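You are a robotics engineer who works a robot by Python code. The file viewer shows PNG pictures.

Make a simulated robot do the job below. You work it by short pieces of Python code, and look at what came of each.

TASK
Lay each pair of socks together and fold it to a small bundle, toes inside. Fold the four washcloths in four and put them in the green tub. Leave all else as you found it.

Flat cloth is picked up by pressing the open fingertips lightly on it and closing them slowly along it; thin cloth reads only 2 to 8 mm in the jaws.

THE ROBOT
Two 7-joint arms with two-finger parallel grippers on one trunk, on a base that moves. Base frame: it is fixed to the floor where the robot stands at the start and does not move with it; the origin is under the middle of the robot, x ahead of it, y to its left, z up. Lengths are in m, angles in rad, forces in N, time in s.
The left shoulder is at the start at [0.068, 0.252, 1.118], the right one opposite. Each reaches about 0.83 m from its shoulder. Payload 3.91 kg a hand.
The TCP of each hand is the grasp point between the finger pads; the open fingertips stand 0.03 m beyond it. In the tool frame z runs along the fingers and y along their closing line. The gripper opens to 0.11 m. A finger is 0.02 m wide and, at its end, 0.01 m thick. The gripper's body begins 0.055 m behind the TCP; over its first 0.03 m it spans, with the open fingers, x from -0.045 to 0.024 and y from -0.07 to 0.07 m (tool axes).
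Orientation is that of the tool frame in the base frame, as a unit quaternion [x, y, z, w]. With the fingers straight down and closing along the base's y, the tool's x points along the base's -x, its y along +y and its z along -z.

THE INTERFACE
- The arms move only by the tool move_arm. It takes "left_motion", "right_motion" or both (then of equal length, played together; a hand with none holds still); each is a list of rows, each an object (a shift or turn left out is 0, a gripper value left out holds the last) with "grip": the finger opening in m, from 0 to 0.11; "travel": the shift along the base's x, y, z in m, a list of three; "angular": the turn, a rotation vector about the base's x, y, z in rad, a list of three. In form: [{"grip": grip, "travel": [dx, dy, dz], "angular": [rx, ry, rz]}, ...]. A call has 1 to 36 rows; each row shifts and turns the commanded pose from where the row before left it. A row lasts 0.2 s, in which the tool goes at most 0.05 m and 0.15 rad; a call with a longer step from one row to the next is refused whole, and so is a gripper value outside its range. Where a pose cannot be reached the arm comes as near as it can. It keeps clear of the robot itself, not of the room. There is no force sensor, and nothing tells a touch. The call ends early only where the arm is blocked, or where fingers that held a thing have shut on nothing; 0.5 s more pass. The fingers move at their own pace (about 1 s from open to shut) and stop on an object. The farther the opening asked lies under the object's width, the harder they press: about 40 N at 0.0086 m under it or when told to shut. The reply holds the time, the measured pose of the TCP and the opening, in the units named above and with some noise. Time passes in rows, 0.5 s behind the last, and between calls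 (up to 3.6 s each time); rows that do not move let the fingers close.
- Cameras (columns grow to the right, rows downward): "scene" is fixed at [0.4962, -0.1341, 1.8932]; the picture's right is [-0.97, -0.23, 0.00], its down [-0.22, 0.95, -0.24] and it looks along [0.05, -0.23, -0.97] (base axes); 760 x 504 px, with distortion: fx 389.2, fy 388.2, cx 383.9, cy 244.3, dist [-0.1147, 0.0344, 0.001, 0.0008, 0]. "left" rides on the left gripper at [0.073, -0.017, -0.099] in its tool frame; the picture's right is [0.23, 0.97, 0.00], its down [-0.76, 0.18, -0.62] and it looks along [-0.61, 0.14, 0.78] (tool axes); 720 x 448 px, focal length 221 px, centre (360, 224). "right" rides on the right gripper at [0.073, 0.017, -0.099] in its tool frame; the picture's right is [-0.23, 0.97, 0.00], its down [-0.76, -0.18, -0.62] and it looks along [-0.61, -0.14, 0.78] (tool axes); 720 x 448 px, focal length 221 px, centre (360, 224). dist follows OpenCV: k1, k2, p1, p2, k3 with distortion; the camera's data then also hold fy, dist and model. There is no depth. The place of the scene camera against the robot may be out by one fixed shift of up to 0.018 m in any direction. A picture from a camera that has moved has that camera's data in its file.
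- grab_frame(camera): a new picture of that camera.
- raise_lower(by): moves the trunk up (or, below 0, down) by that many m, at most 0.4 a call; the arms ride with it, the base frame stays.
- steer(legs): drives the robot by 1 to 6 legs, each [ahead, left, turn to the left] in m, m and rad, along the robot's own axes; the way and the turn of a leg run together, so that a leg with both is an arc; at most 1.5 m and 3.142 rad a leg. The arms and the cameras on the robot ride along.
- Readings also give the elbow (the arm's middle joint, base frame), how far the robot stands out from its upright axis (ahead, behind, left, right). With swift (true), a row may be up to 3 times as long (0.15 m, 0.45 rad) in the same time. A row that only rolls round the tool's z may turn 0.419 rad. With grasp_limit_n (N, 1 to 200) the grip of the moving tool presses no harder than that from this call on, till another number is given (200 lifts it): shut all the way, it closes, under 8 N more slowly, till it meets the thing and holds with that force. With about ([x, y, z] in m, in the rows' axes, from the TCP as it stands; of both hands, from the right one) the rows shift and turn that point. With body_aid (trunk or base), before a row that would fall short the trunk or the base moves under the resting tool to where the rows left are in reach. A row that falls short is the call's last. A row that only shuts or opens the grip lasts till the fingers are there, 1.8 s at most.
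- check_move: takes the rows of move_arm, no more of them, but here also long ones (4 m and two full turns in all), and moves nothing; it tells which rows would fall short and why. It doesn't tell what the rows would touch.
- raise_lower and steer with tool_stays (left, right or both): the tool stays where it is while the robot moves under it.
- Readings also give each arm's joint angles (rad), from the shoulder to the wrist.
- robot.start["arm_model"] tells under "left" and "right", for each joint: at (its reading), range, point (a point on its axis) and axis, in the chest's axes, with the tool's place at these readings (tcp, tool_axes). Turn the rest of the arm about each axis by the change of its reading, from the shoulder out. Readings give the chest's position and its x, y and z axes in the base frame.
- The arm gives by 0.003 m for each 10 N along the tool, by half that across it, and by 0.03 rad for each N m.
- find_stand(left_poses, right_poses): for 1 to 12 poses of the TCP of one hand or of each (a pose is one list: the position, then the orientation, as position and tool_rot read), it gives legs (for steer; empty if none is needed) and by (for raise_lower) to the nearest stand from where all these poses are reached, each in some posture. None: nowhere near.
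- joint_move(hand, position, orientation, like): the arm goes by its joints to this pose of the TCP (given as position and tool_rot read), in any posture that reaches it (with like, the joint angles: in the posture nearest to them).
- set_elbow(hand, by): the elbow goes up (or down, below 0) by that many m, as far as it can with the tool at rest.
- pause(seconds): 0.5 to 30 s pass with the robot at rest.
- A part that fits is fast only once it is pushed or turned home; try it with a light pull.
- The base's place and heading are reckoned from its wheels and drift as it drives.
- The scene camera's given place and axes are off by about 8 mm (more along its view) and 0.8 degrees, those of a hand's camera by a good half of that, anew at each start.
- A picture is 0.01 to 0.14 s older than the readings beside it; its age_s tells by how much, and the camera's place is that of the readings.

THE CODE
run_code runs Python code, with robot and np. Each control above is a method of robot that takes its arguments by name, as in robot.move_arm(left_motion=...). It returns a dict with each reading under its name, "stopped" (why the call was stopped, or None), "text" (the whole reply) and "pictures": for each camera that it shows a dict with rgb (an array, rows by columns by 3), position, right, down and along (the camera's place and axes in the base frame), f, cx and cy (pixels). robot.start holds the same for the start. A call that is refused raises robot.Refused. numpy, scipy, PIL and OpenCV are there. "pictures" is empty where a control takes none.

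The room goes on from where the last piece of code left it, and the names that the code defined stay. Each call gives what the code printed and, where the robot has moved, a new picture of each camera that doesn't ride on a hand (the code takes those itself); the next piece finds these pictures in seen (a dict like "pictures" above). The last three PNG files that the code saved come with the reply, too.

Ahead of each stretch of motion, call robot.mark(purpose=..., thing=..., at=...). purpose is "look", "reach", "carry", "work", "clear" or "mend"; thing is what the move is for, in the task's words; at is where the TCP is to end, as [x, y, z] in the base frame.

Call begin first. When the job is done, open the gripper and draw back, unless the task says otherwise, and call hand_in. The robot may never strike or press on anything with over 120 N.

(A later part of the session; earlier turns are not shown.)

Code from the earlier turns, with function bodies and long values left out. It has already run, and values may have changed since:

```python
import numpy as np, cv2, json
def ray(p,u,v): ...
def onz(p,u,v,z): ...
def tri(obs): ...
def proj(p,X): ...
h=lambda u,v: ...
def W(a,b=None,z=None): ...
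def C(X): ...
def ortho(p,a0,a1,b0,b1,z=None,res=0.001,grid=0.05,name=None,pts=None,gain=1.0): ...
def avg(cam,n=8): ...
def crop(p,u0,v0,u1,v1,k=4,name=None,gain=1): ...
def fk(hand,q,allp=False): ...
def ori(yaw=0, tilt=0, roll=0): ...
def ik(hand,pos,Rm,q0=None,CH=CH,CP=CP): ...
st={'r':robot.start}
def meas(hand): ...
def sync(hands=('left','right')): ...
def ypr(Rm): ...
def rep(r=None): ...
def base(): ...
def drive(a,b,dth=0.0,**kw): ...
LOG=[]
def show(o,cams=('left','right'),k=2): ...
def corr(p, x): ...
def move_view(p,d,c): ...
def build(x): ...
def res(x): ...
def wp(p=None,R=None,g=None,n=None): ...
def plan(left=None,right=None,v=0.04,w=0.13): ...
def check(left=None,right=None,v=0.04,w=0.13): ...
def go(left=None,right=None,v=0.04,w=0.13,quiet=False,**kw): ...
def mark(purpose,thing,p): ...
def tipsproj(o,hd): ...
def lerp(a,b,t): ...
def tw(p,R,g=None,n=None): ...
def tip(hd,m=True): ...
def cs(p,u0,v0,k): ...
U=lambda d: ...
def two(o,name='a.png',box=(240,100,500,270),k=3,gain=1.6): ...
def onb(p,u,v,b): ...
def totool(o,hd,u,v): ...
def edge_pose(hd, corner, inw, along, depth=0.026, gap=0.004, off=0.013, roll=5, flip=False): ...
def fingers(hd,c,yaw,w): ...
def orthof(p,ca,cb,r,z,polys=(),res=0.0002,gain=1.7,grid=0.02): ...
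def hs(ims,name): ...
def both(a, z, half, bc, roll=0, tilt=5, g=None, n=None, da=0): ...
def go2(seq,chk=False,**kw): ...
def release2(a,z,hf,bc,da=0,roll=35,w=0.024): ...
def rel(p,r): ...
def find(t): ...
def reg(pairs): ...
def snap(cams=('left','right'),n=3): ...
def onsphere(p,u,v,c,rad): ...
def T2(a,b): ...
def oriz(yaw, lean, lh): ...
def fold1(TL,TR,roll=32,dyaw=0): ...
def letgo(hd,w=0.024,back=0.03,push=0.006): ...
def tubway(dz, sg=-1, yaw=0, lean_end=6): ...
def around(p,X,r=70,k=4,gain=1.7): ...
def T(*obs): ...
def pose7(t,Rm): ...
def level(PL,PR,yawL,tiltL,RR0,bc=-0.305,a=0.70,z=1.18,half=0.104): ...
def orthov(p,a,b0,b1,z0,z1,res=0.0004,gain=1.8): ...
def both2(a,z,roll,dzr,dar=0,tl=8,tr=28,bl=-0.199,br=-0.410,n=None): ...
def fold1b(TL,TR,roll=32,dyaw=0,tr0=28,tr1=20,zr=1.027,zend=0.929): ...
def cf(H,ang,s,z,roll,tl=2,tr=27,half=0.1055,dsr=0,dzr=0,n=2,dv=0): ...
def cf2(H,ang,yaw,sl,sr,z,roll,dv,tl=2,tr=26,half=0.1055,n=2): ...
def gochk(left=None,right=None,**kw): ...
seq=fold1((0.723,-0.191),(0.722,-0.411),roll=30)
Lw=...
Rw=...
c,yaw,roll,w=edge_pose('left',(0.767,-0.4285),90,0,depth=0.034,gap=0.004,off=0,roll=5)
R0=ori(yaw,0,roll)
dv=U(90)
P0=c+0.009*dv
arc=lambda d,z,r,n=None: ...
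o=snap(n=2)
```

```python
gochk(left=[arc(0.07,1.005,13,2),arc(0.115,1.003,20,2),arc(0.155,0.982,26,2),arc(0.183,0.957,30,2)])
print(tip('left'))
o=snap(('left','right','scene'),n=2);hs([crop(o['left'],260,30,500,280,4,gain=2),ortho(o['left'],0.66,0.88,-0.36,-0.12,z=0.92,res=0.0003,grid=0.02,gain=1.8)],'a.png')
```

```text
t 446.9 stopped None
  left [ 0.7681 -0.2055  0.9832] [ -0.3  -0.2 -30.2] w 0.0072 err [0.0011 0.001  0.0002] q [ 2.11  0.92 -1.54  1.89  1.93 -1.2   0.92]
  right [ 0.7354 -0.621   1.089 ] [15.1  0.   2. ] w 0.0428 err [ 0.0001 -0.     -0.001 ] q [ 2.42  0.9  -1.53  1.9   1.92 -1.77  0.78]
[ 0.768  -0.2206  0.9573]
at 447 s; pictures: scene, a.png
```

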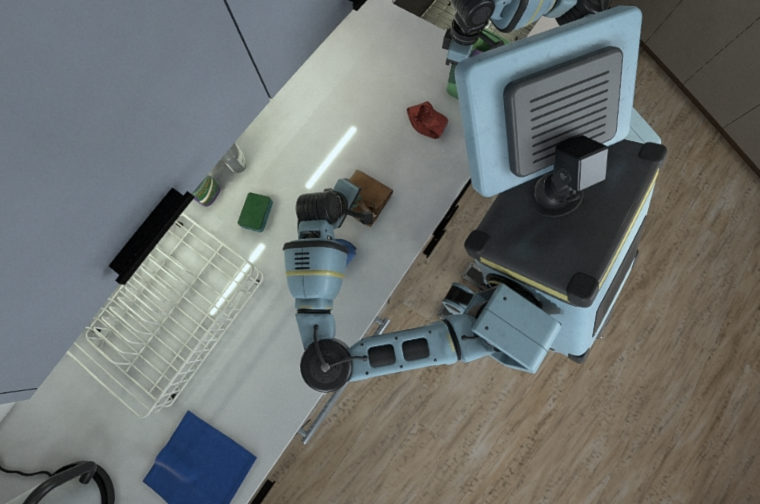

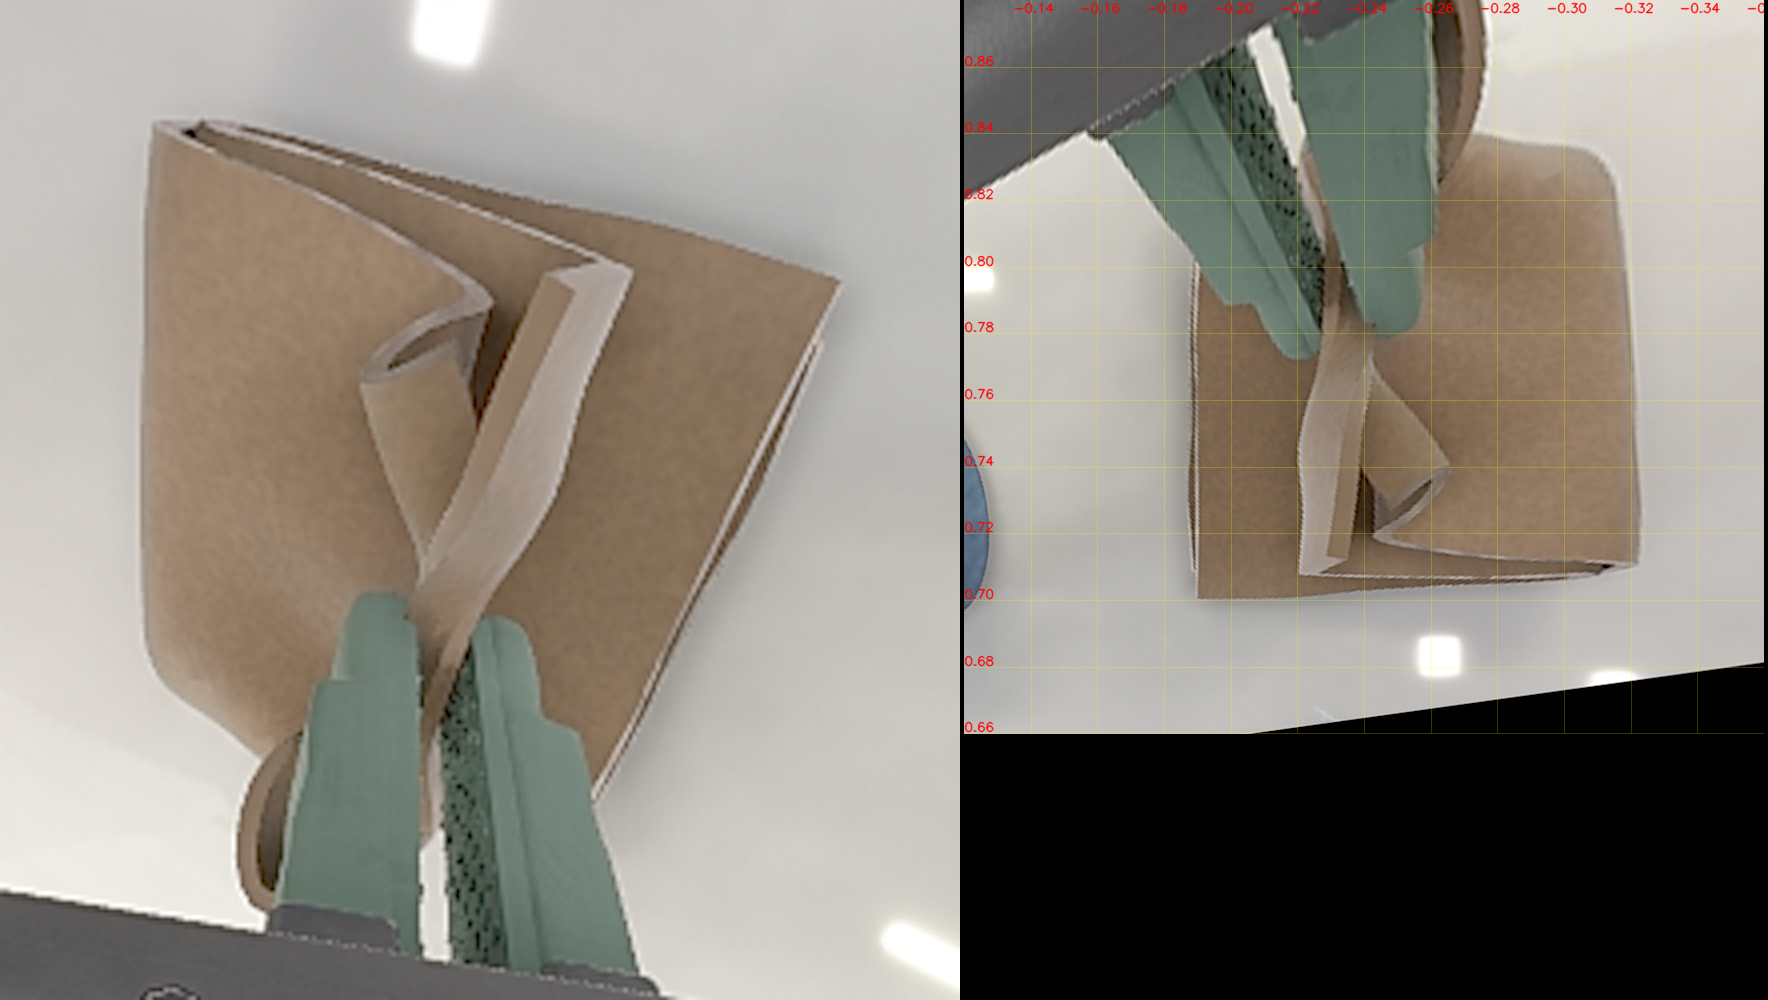

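```python
gochk(left=[tw([0.765,-0.209,0.939],ori(0,0,-34),n=2)],quiet=True)
mark('clear','brown washcloth',[0.76,-0.16,1.06])
gochk(left=letgo('left',0.030,0.035,0.006),quiet=True)
o=snap(('left','right'),n=2);hs([crop(o['left'],260,30,500,280,4,gain=2),ortho(o['left'],0.66,0.88,-0.36,-0.12,z=0.925,res=0.0003,grid=0.02,gain=1.8)],'a.png')
```

```text
at 449 s; pictures: scene, a.png
```

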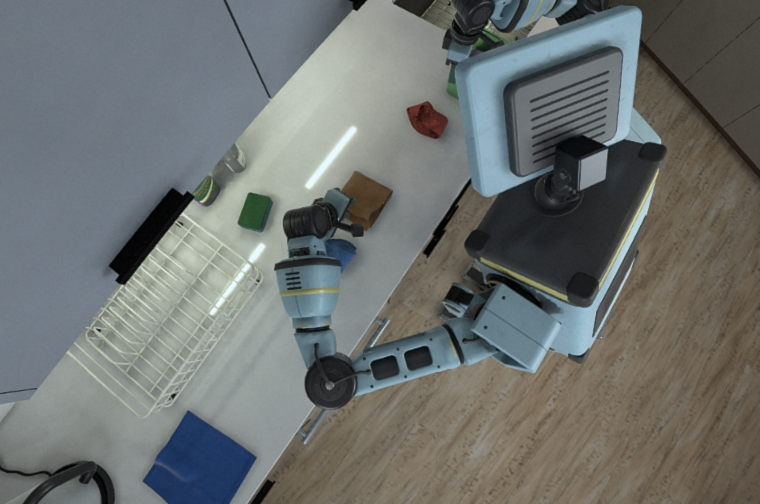

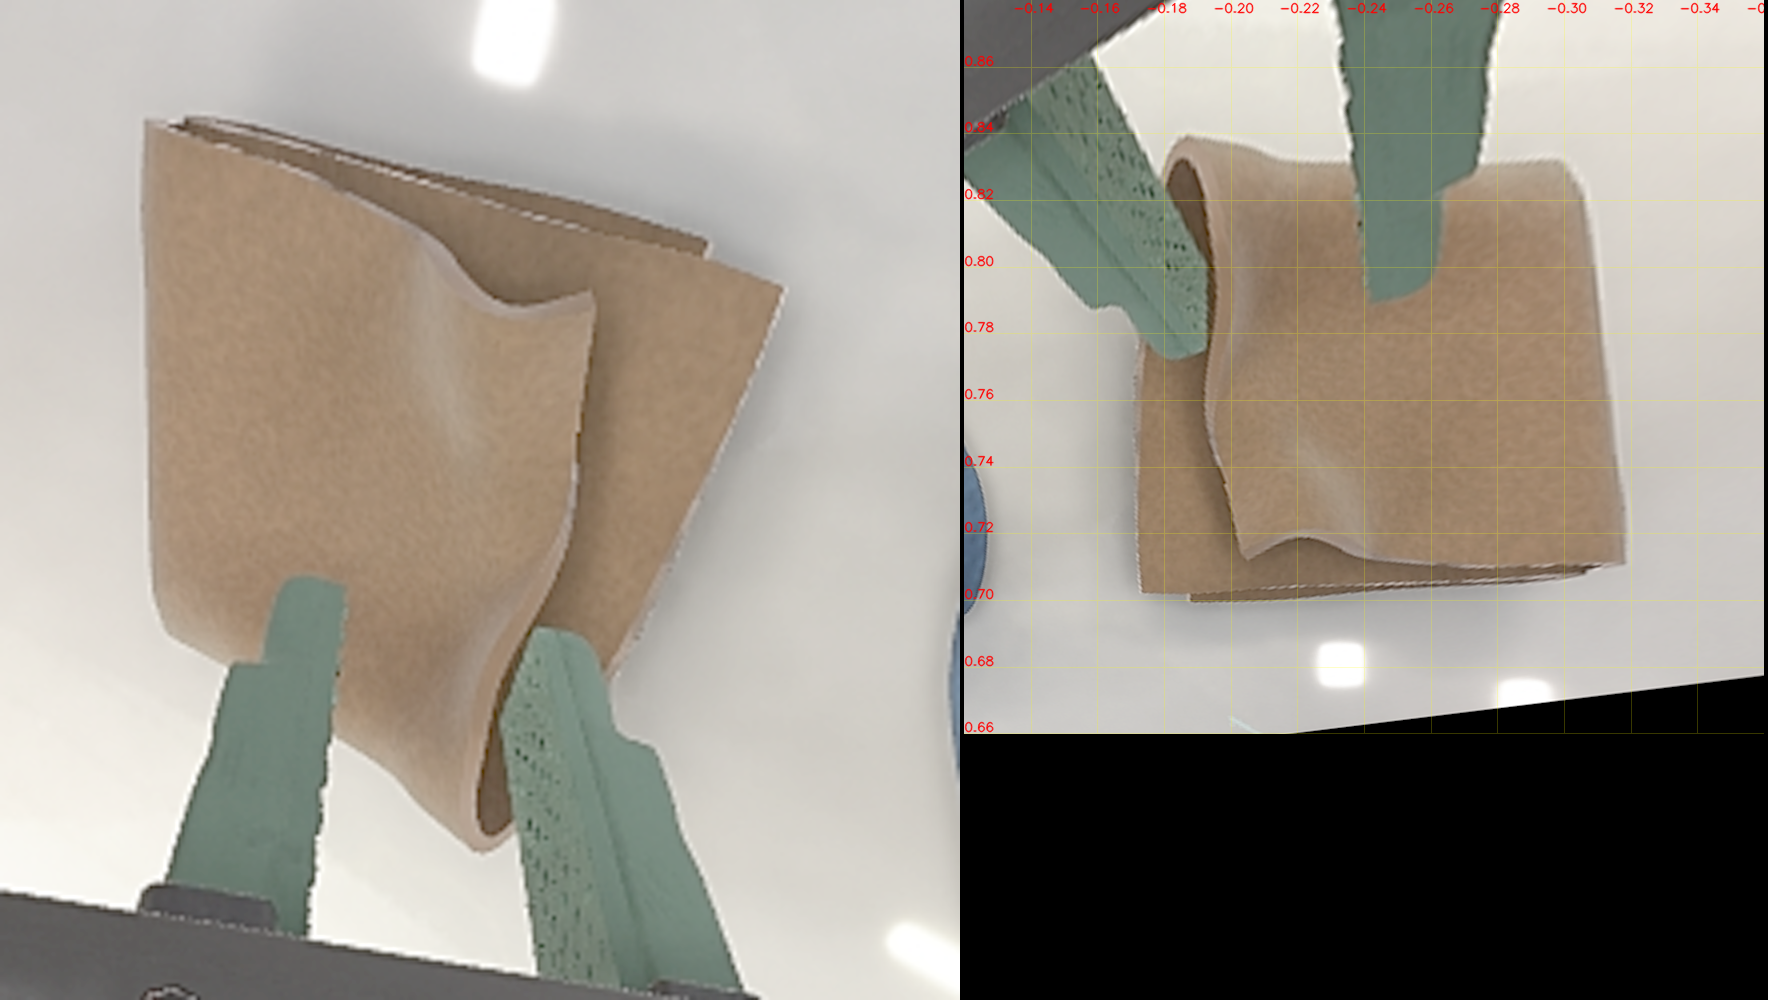

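```python
mark('reach','brown washcloth',[0.765,-0.335,1.02])
Lw=[tw([0.755,-0.15,1.02],ori(-8,5,-22),0.04),tw([0.72,-0.07,1.09],ori(-15,15,-8),0.05)]
Rw=[tw([0.75,-0.50,1.04],ori(8,0,4),0.042),tw([0.768,-0.335,0.99],ori(3,0,10),0.042)]
gochk(Lw,Rw)
o=snap(('left','right','scene'),n=2);hs([ortho(o['right'],0.66,0.88,-0.38,-0.12,z=0.922,res=0.0003,grid=0.02,gain=1.6),ortho(o['left'],0.66,0.88,-0.38,-0.12,z=0.925,res=0.0003,grid=0.02,gain=1.6)],'a.png')
# pile height from two earlier views of the purple cloth
p1=[l for l in LOG if 'right' in l and abs(l['r']['t']-376.9)<0.2][0]['right'];p2=[l for l in LOG if 'right' in l and abs(l['r']['t']-414.0)<0.2][0]['right']
f1=cs(p1,160,0,3);crop(p2,30,160,220,300,7,'b.png',gain=2.2);None
```

```text
t 451.7 stopped None
  left [ 0.7144 -0.063   1.1188] [-15.   15.1  -8. ] w 0.0511 err [0.0008 0.001  0.0001] q [ 2.41  1.21 -1.39  2.04  1.88 -1.66  0.62]
  right [ 0.7683 -0.3396  1.0183] [ 2.8 -0.3 10.1] w 0.0428 err [-0.      0.0006 -0.0012] q [ 2.28  0.21 -1.6   1.54  1.84 -1.43  1.28]
at 452 s; pictures: scene, a.png, b.png
```

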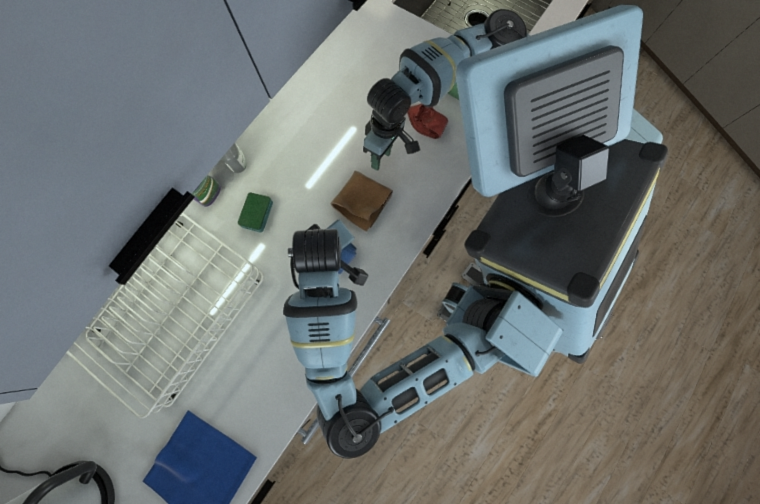

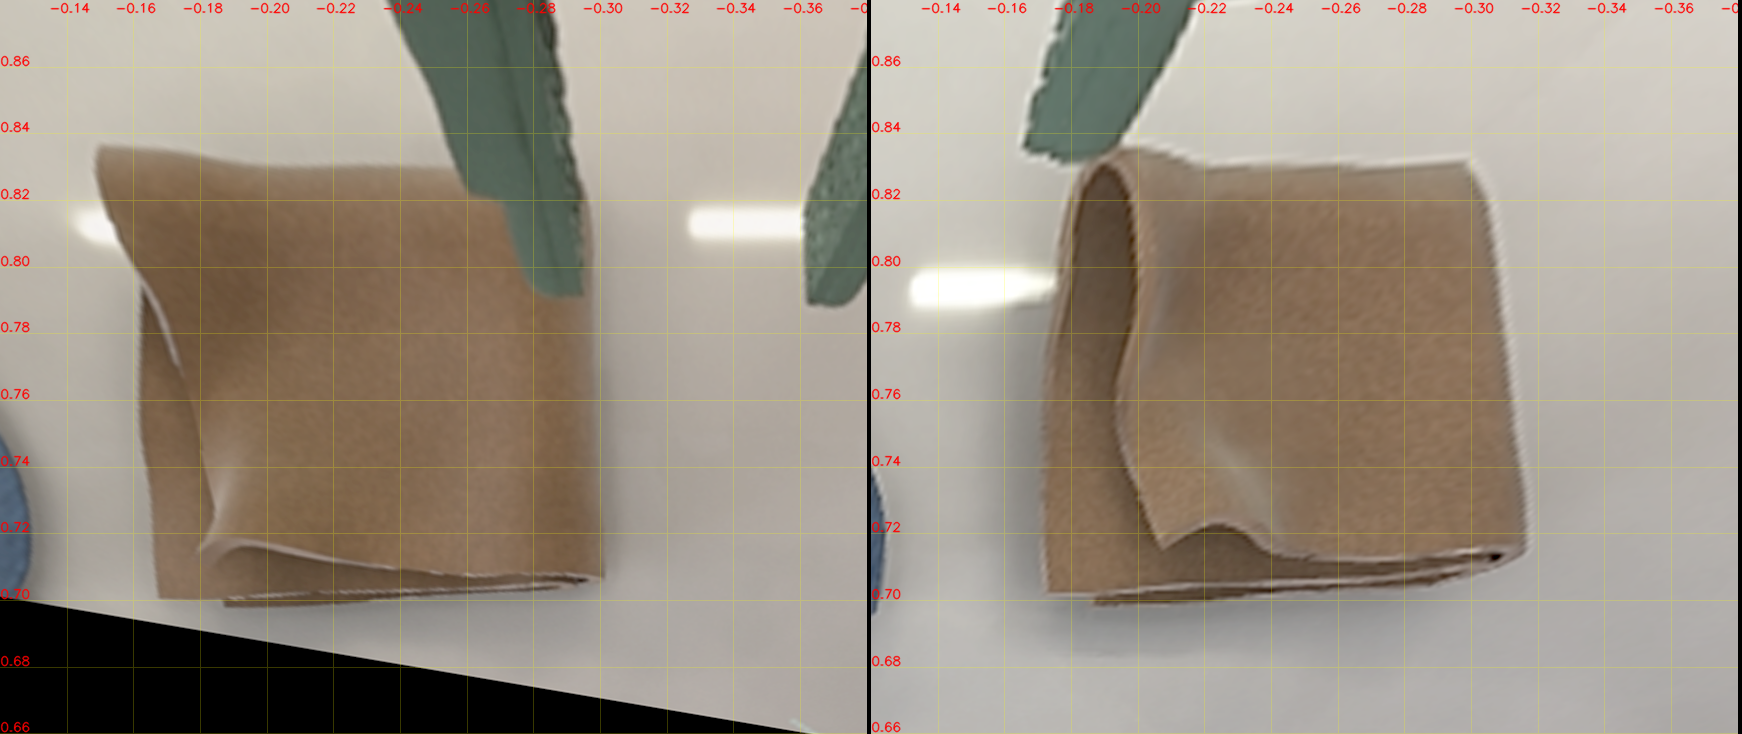

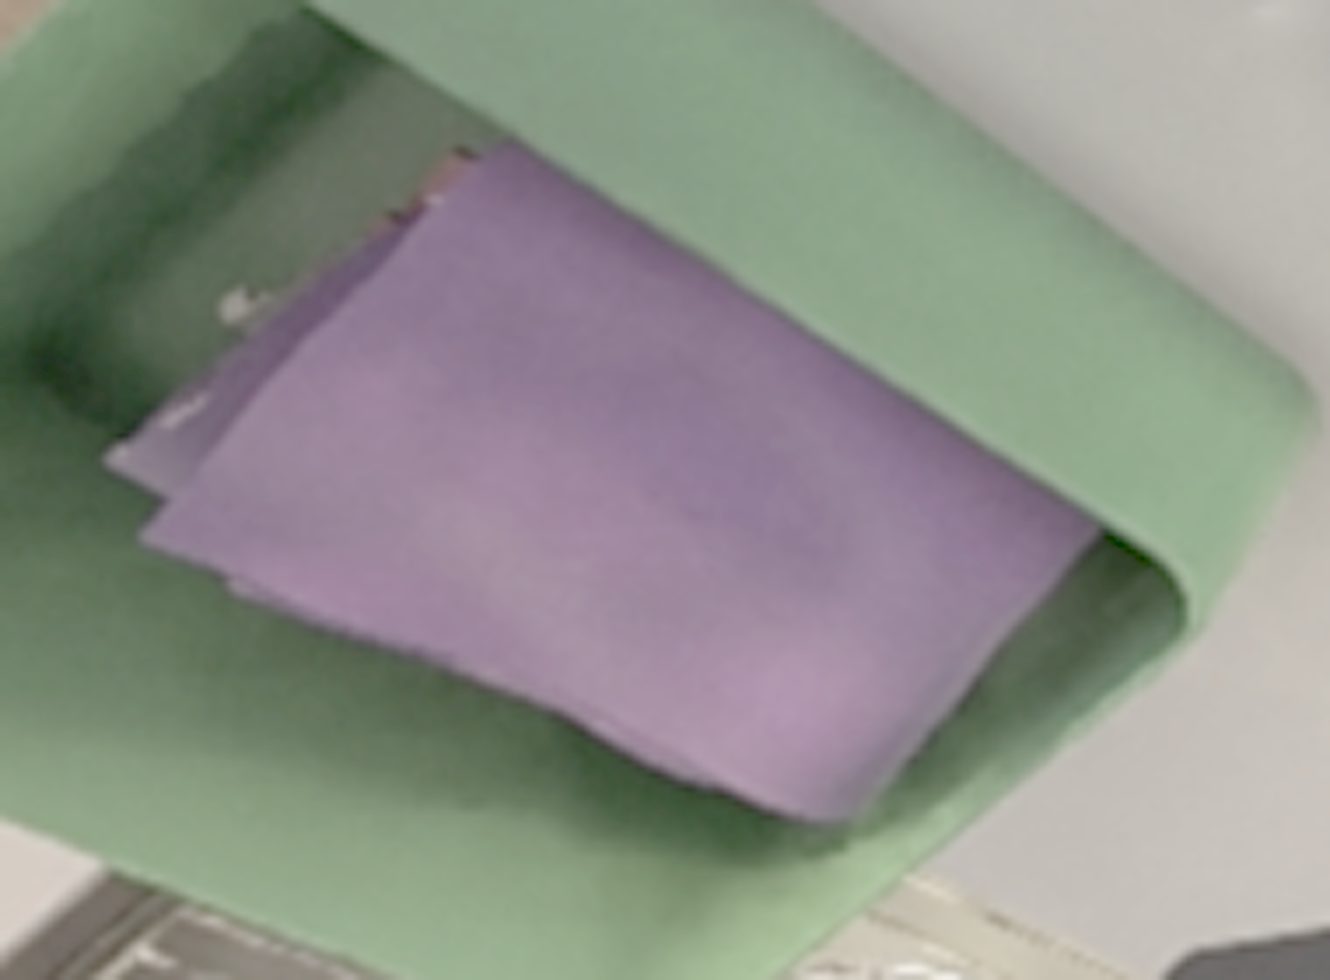

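```python
f2=cs(p2,30,160,7)
print('top near',T(f1(275,243),f2(140,540)),'low near',T(f1(243,177),f2(103,462)),'top far',T(f1(466,573),f2(845,822)),'2nd',T(f1(268,293),f2(228,585)))
c,yaw,roll,w=edge_pose('right',(0.767,-0.3025),93,0,depth=0.036,gap=0.006,off=0,roll=10,flip=True);print(c,yaw,roll,w)
R0=ori(yaw,0,roll);c2=c+0.004*U(93)
mark('reach','brown washcloth',[*c,0.947])
gochk(right=[tw([*c,0.95],R0,w,n=2),tw([*c,0.917],R0,w,n=2),tw([*c2,0.917],R0,0.0,n=7),wp(n=2)])
print(tip('right'))
o=snap(n=2);hs([crop(o['left'],150,0,380,220,4,gain=2),crop(o['right'],280,0,560,260,3,gain=2)],'a.png')
```

```text
top near (array([ 0.632 , -0.7894,  0.9986]), [0.0015, 0.0015]) low near (array([ 0.6163, -0.7979,  0.9784]), [0.0019, 0.0019]) top far (array([ 0.753 , -0.7812,  0.9909]), [0.0013, 0.0013]) 2nd (array([ 0.6441, -0.8046,  0.9847]), [0.0016, 0.0016])
[ 0.7662 -0.2875] 3 10 0.041999999999999996
t 455.6 stopped None
  left [ 0.7131 -0.0639  1.1196] [-15.   15.1  -8. ] w 0.0511 err [-0.0006  0.      0.0009] q [ 2.41  1.21 -1.4   2.04  1.88 -1.66  0.62]
  right [ 0.7667 -0.289   0.955 ] [ 2.5 -0.1 10.6] w 0.0101 err [ 0.0004 -0.0002  0.0085] q [ 2.18  0.06 -1.67  1.44  1.75 -1.32  1.31]
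[ 0.7664 -0.2835  0.9255]
at 456 s; pictures: scene, a.png
```

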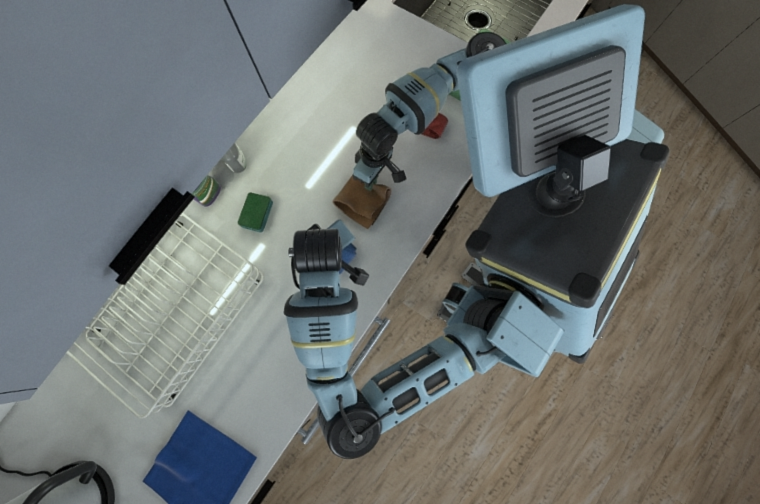

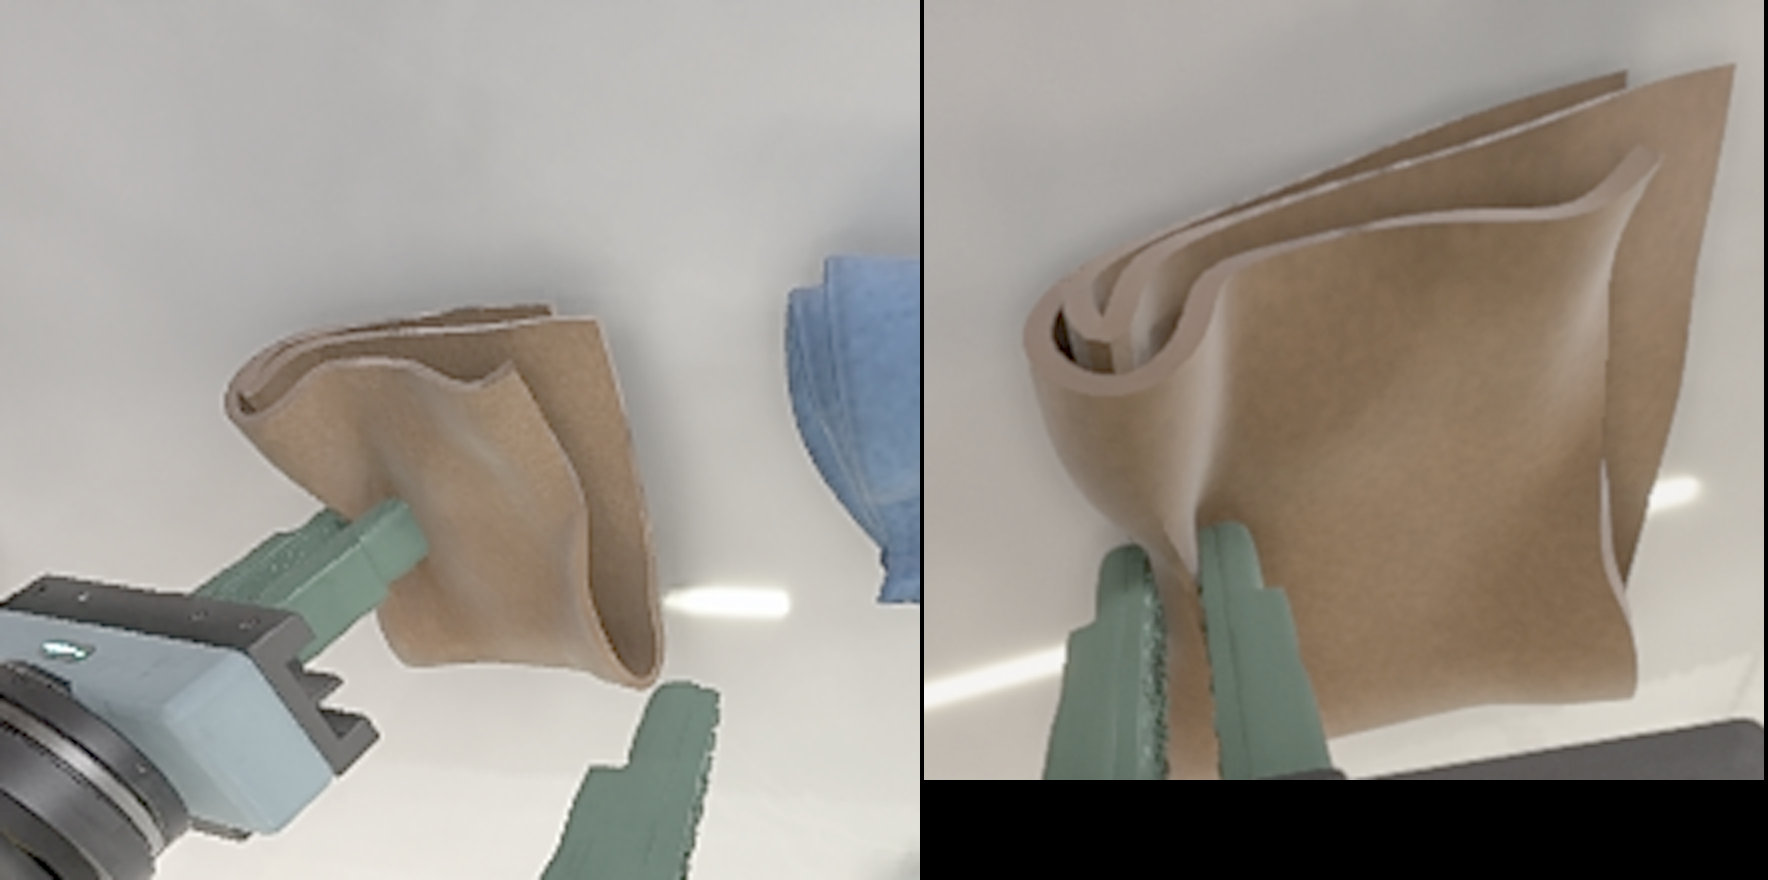

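```python
mark('carry','brown washcloth',[0.68,-0.812,1.04])
seq=[tw([0.766,-0.275,0.97],ori(3,0,8),n=2),tw([0.764,-0.28,1.05],ori(2,0,6),n=3),tw([0.74,-0.38,1.115],ori(1,0,8)),tw([0.69,-0.52,1.13],ori(0,0,14)),tw([0.68,-0.60,1.125],ori(0,0,19),n=3),tw([0.68,-0.665,1.102],ori(0,0,23),n=3),tw([0.68,-0.72,1.078],ori(0,0,26),n=3)]
end=[tw([0.68,-0.762,1.052],ori(0,0,28),n=2),tw([0.68,-0.788,1.028],ori(0,0,29),n=2),tw([0.68,-0.798,1.014],ori(0,0,29),n=2)]
check(right=seq+end)
gochk(right=seq)
o=snap(('right','scene'),n=1);hs([crop(o['right'],220,0,560,280,3,gain=2.2),crop(o['scene'],430,0,540,110,7,gain=1.8)],'a.png')
```

```text
28 rows: every row is in reach
t 460.5 stopped None
  left [ 0.7144 -0.0635  1.1191] [-15.   15.1  -8. ] w 0.0511 err [0.0008 0.0004 0.0004] q [ 2.41  1.21 -1.39  2.04  1.89 -1.66  0.62]
  right [ 0.6811 -0.7336  1.1037] [-0.2 -0.2 25.8] w 0.0087 err [ 0.0011 -0.0004 -0.0013] q [ 2.23  1.38 -1.28  1.92  2.15 -1.72  0.7 ]
at 461 s; pictures: scene, a.png
```

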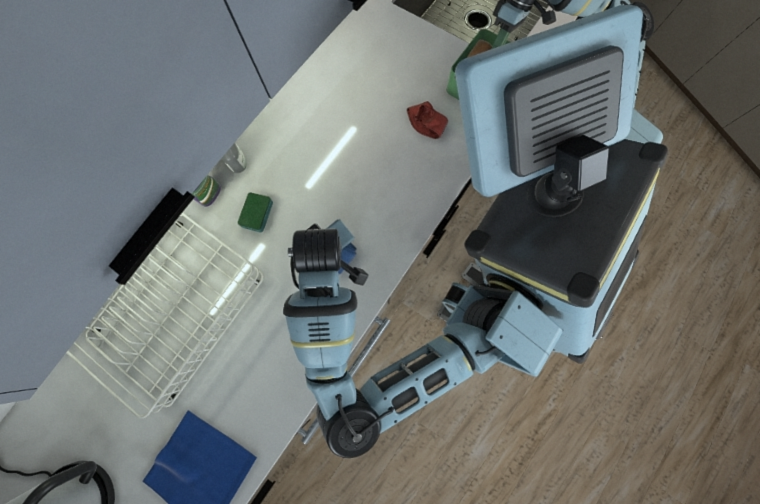

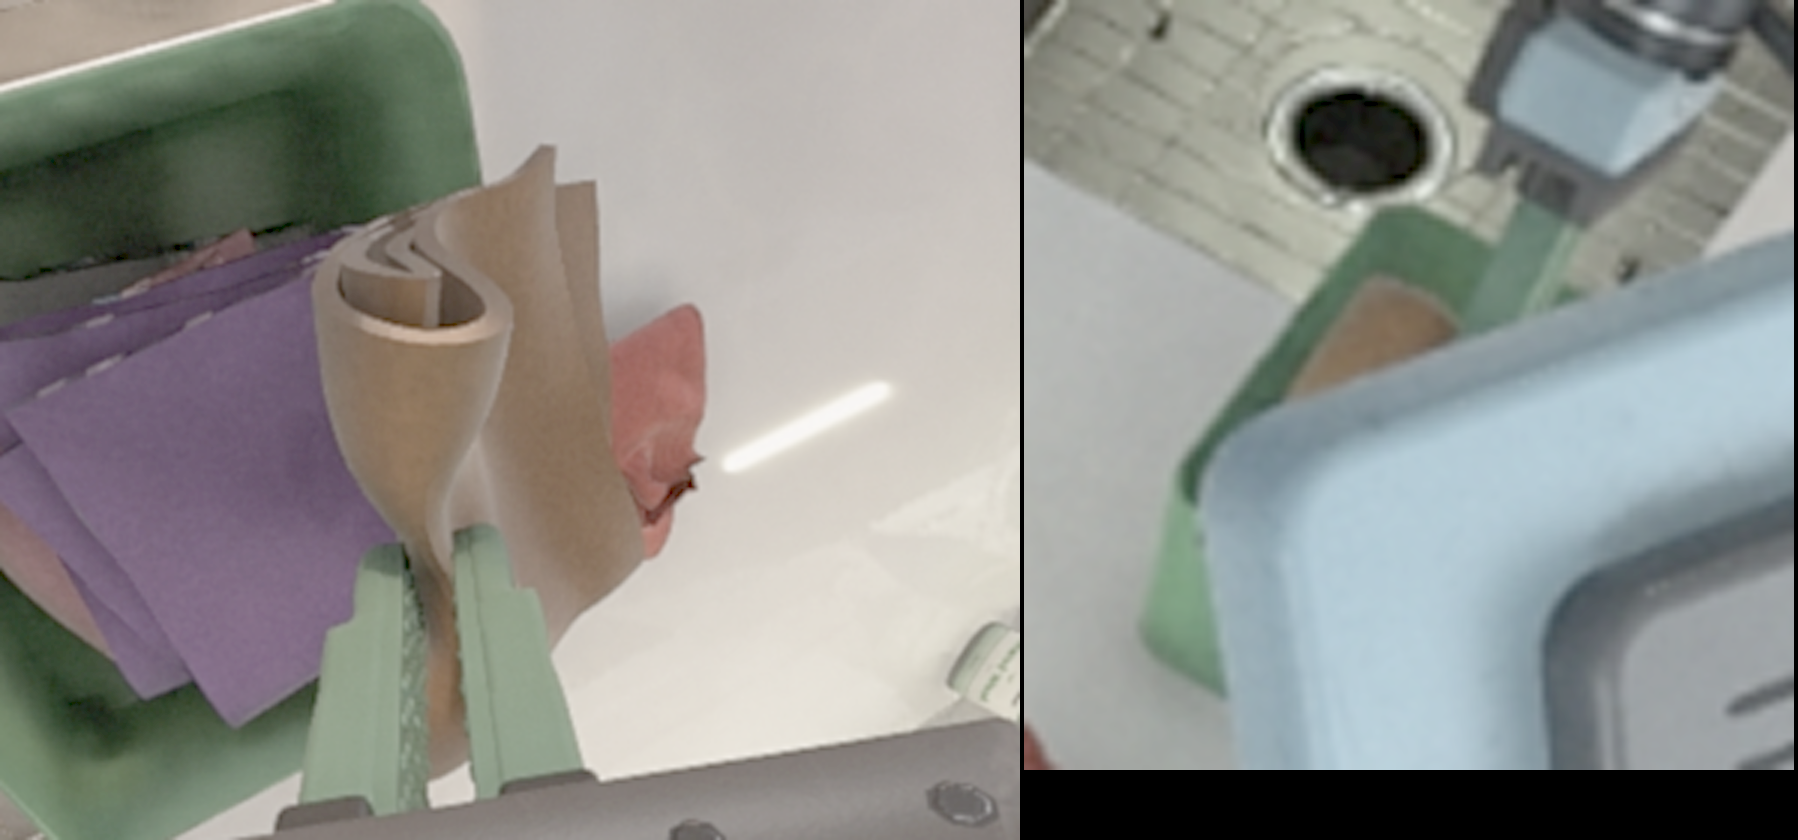

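```python
import inspect
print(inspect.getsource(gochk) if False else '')
mark('carry','brown washcloth',[0.68,-0.798,1.014])
gochk(right=end)
print(tip('right'))
o=snap(['right','scene'],1) if True else None
crop(o['right'],200,0,560,280,3,name='r.png',gain=2.2)
ortho(o['right'],0.55,0.82,-0.90,-0.60,z=1.0,name='o.png',gain=2.2)
```

```text
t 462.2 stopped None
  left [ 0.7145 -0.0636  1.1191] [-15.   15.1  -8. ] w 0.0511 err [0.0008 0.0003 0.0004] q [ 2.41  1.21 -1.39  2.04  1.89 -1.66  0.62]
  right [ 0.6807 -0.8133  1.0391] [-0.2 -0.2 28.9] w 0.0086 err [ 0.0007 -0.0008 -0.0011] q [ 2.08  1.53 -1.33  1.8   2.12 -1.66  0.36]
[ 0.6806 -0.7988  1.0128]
at 463 s; pictures: scene, r.png, o.png
```

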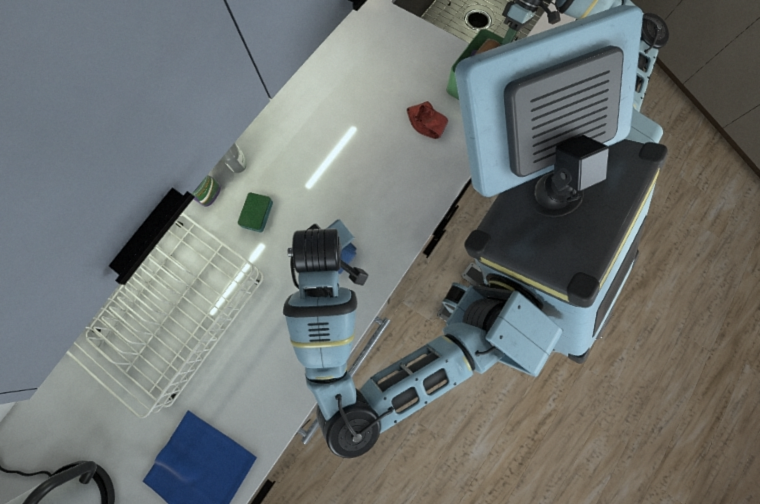

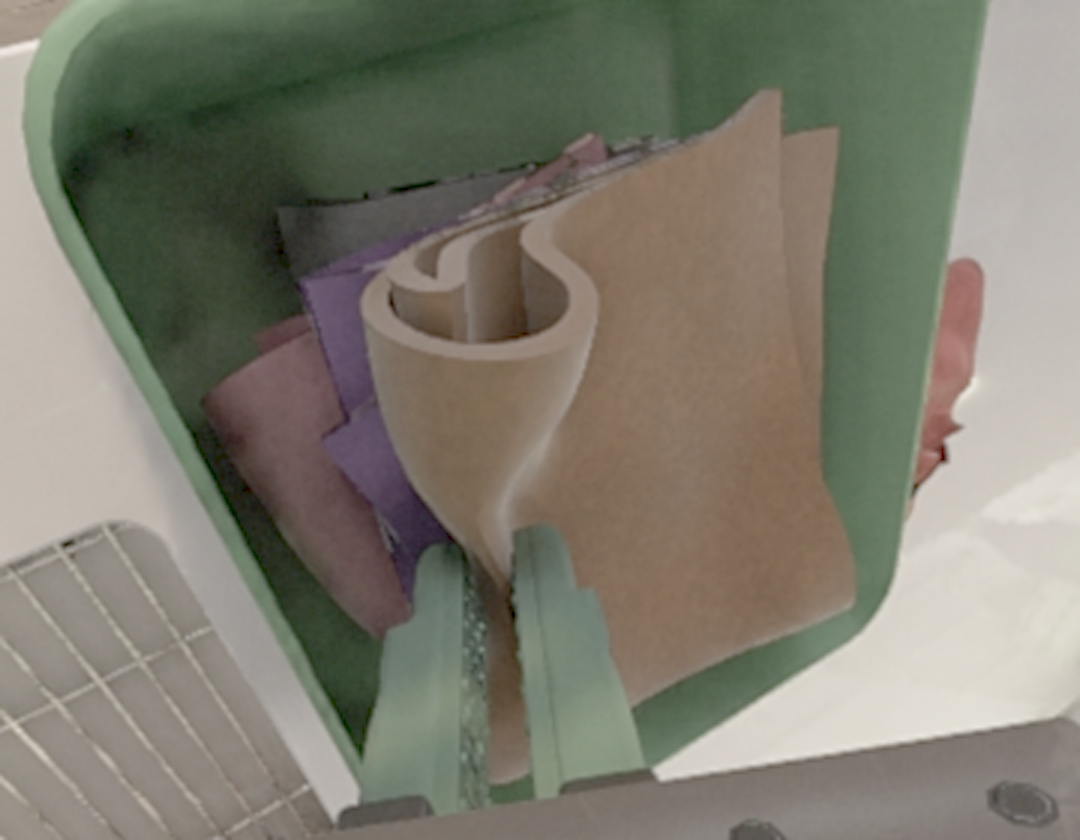

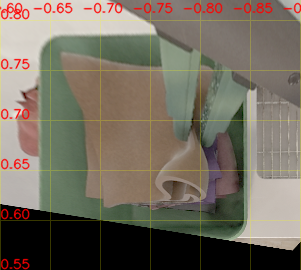

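```python
mark('clear','brown washcloth',[0.70,-0.75,1.09])
rel=[tw([0.68,-0.803,1.006],ori(0,0,16),None,2),
     tw([0.68,-0.805,1.006],ori(0,0,14),0.03,3),
     tw([0.68,-0.812,1.04],ori(0,0,12),0.03,2),
     tw([0.685,-0.80,1.085],ori(0,2,6),0.03,2),
     tw([0.70,-0.75,1.10],ori(0,4,0),0.04,2)]
gochk(right=rel)
o=snap(['right'],1)
crop(o['right'],200,0,560,300,3,name='r.png',gain=2.2)
ortho(o['right'],0.55,0.82,-0.90,-0.60,z=1.0,name='o.png',gain=2.2,res=0.0004)
```

```text
t 465.2 stopped None
  left [ 0.7146 -0.0637  1.119 ] [-15.1  14.9  -8. ] w 0.0511 err [0.0009 0.0003 0.0003] q [ 2.44  1.21 -1.43  2.04  1.89 -1.66  0.62]
  right [ 0.6983 -0.7493  1.1291] [-0.3  4.  -0.1] w 0.0395 err [ 0.0004  0.0007 -0.0008] q [ 2.37  1.21 -1.3   1.94  1.84 -2.    0.8 ]
at 465 s; pictures: scene, r.png, o.png
```

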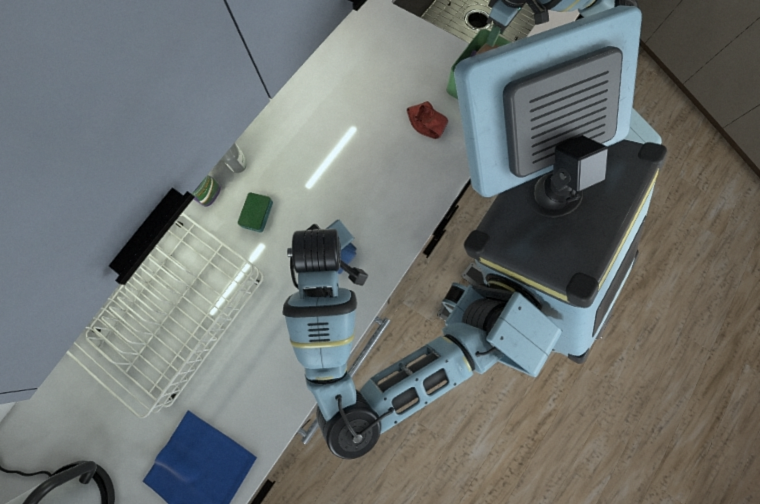

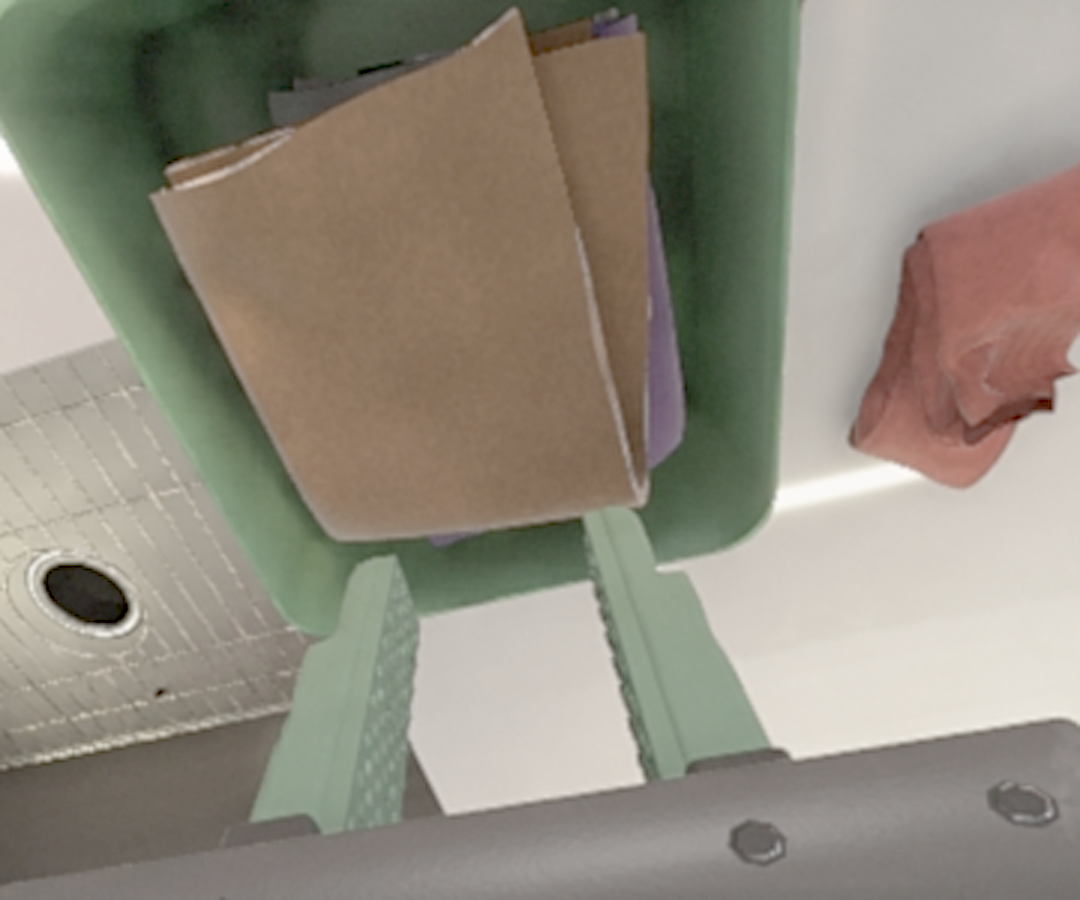

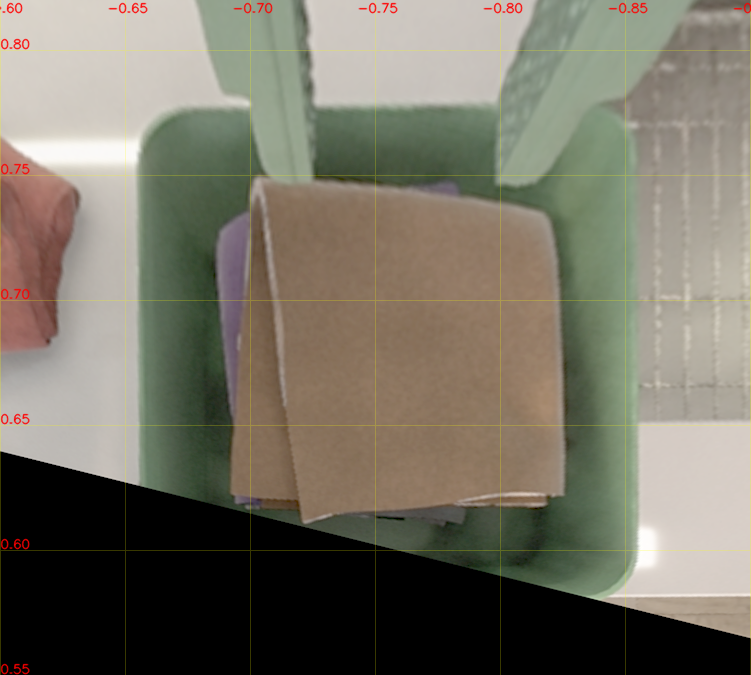

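```python
o1=snap(['left','right','scene'],1)
oR1=o1['right']
from PIL import Image
def g(p,gain=1.6):
    return np.clip(p['rgb'].astype(float)*gain,0,255).astype(np.uint8)
Image.fromarray(g(o1['left'])).resize((1440,896)).save('l.png')
Image.fromarray(g(o1['right'])).resize((1440,896)).save('r.png')
Image.fromarray(np.vstack([g(robot.start['pictures']['scene'],1.3),g(o1['scene'],1.3)])).save('s.png')
```

```text
at 465 s; pictures: l.png, r.png, s.png
```

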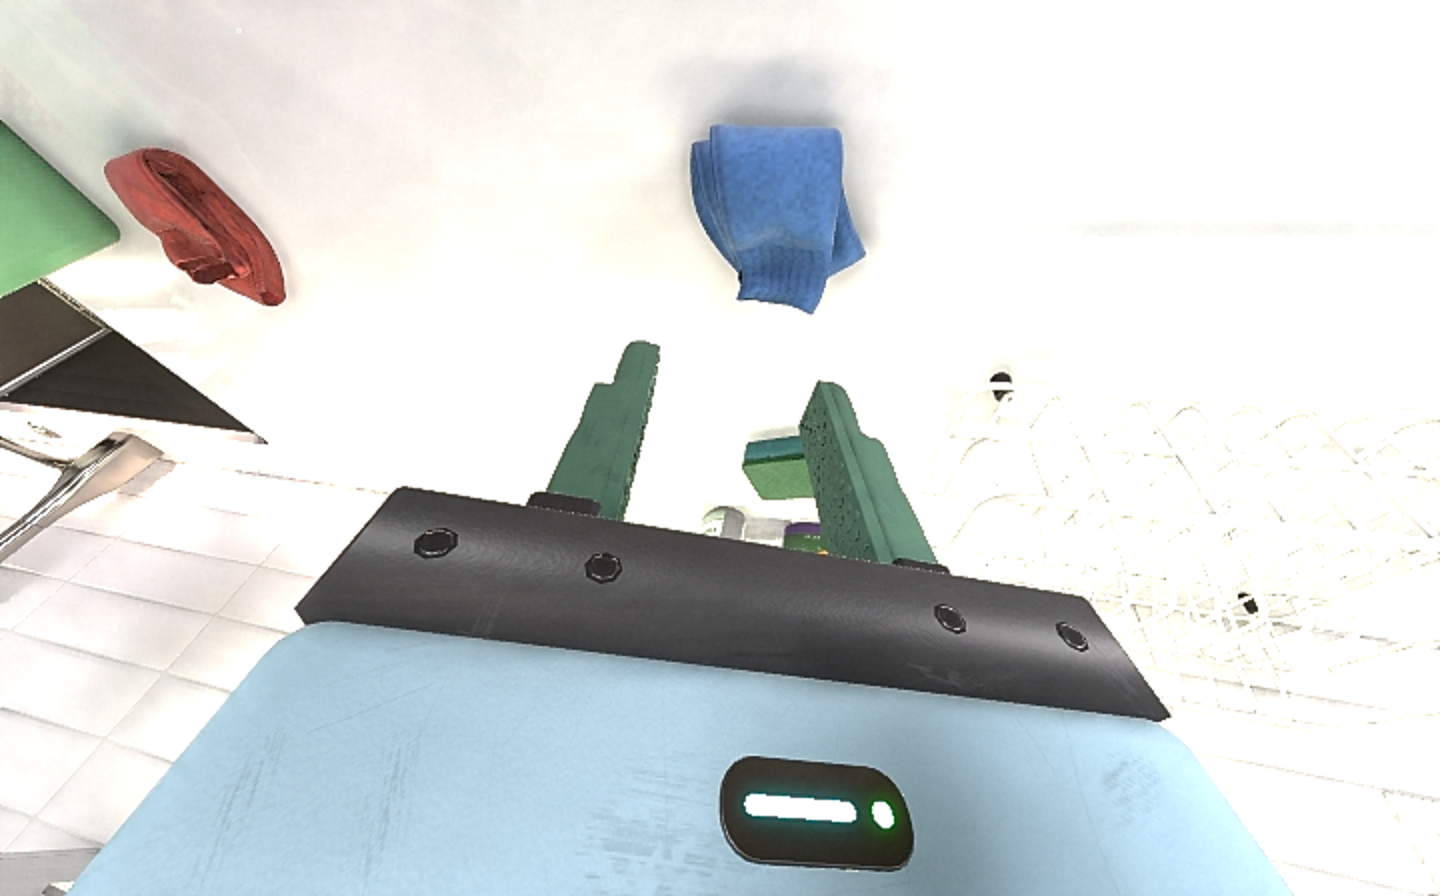

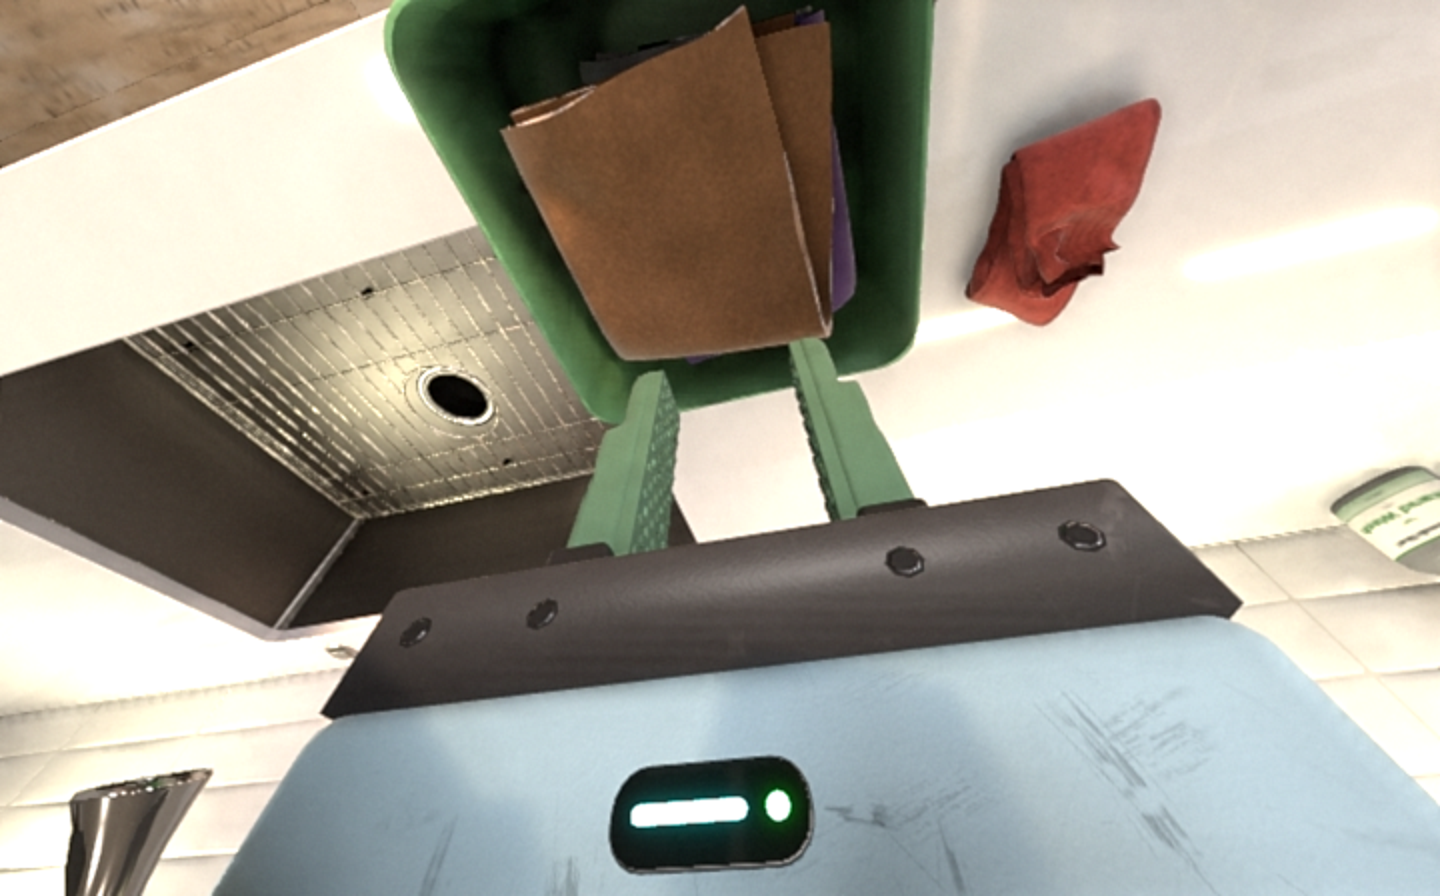

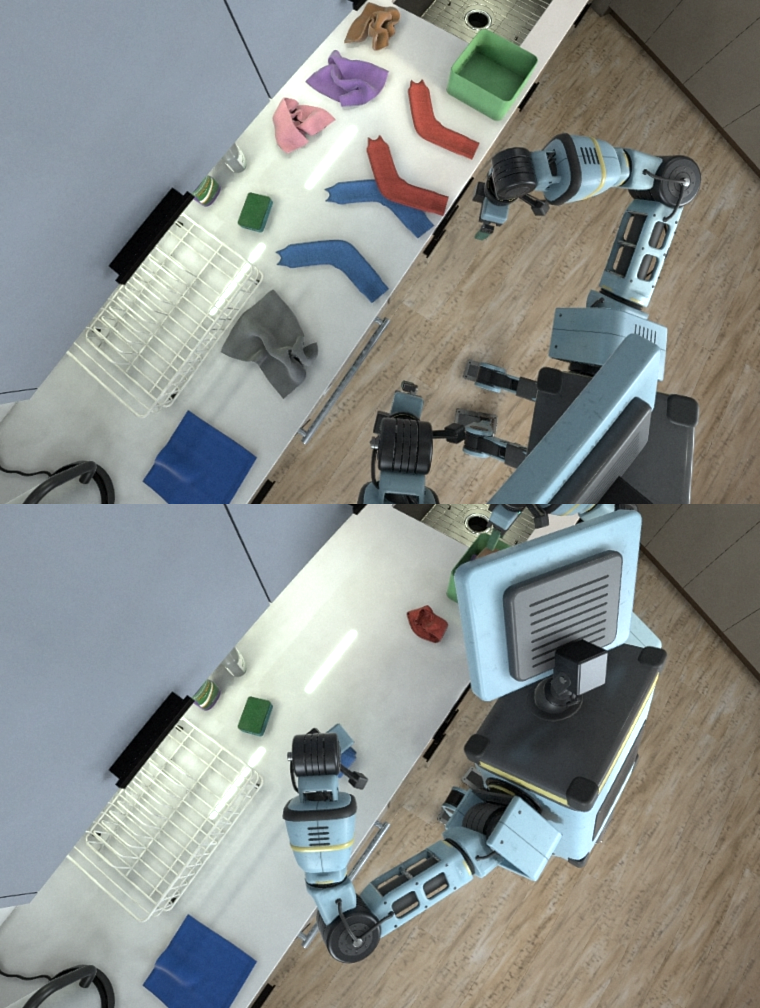

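```python
o2=snap(['left','right','scene'],4)
crop(o2['scene'],440,10,530,110,9,name='s.png',gain=1.8)
crop(o2['left'],0,0,160,200,5,name='l.png',gain=1.0)
print(C(o2['right']['position']), C(o2['scene']['position']), C(o2['left']['position']))
```

```text
[ 0.6177 -0.7343  1.2214] [0.4986 0.0348 1.8991] [ 0.6176 -0.0446  1.1984]
at 465 s; pictures: s.png, l.png
```

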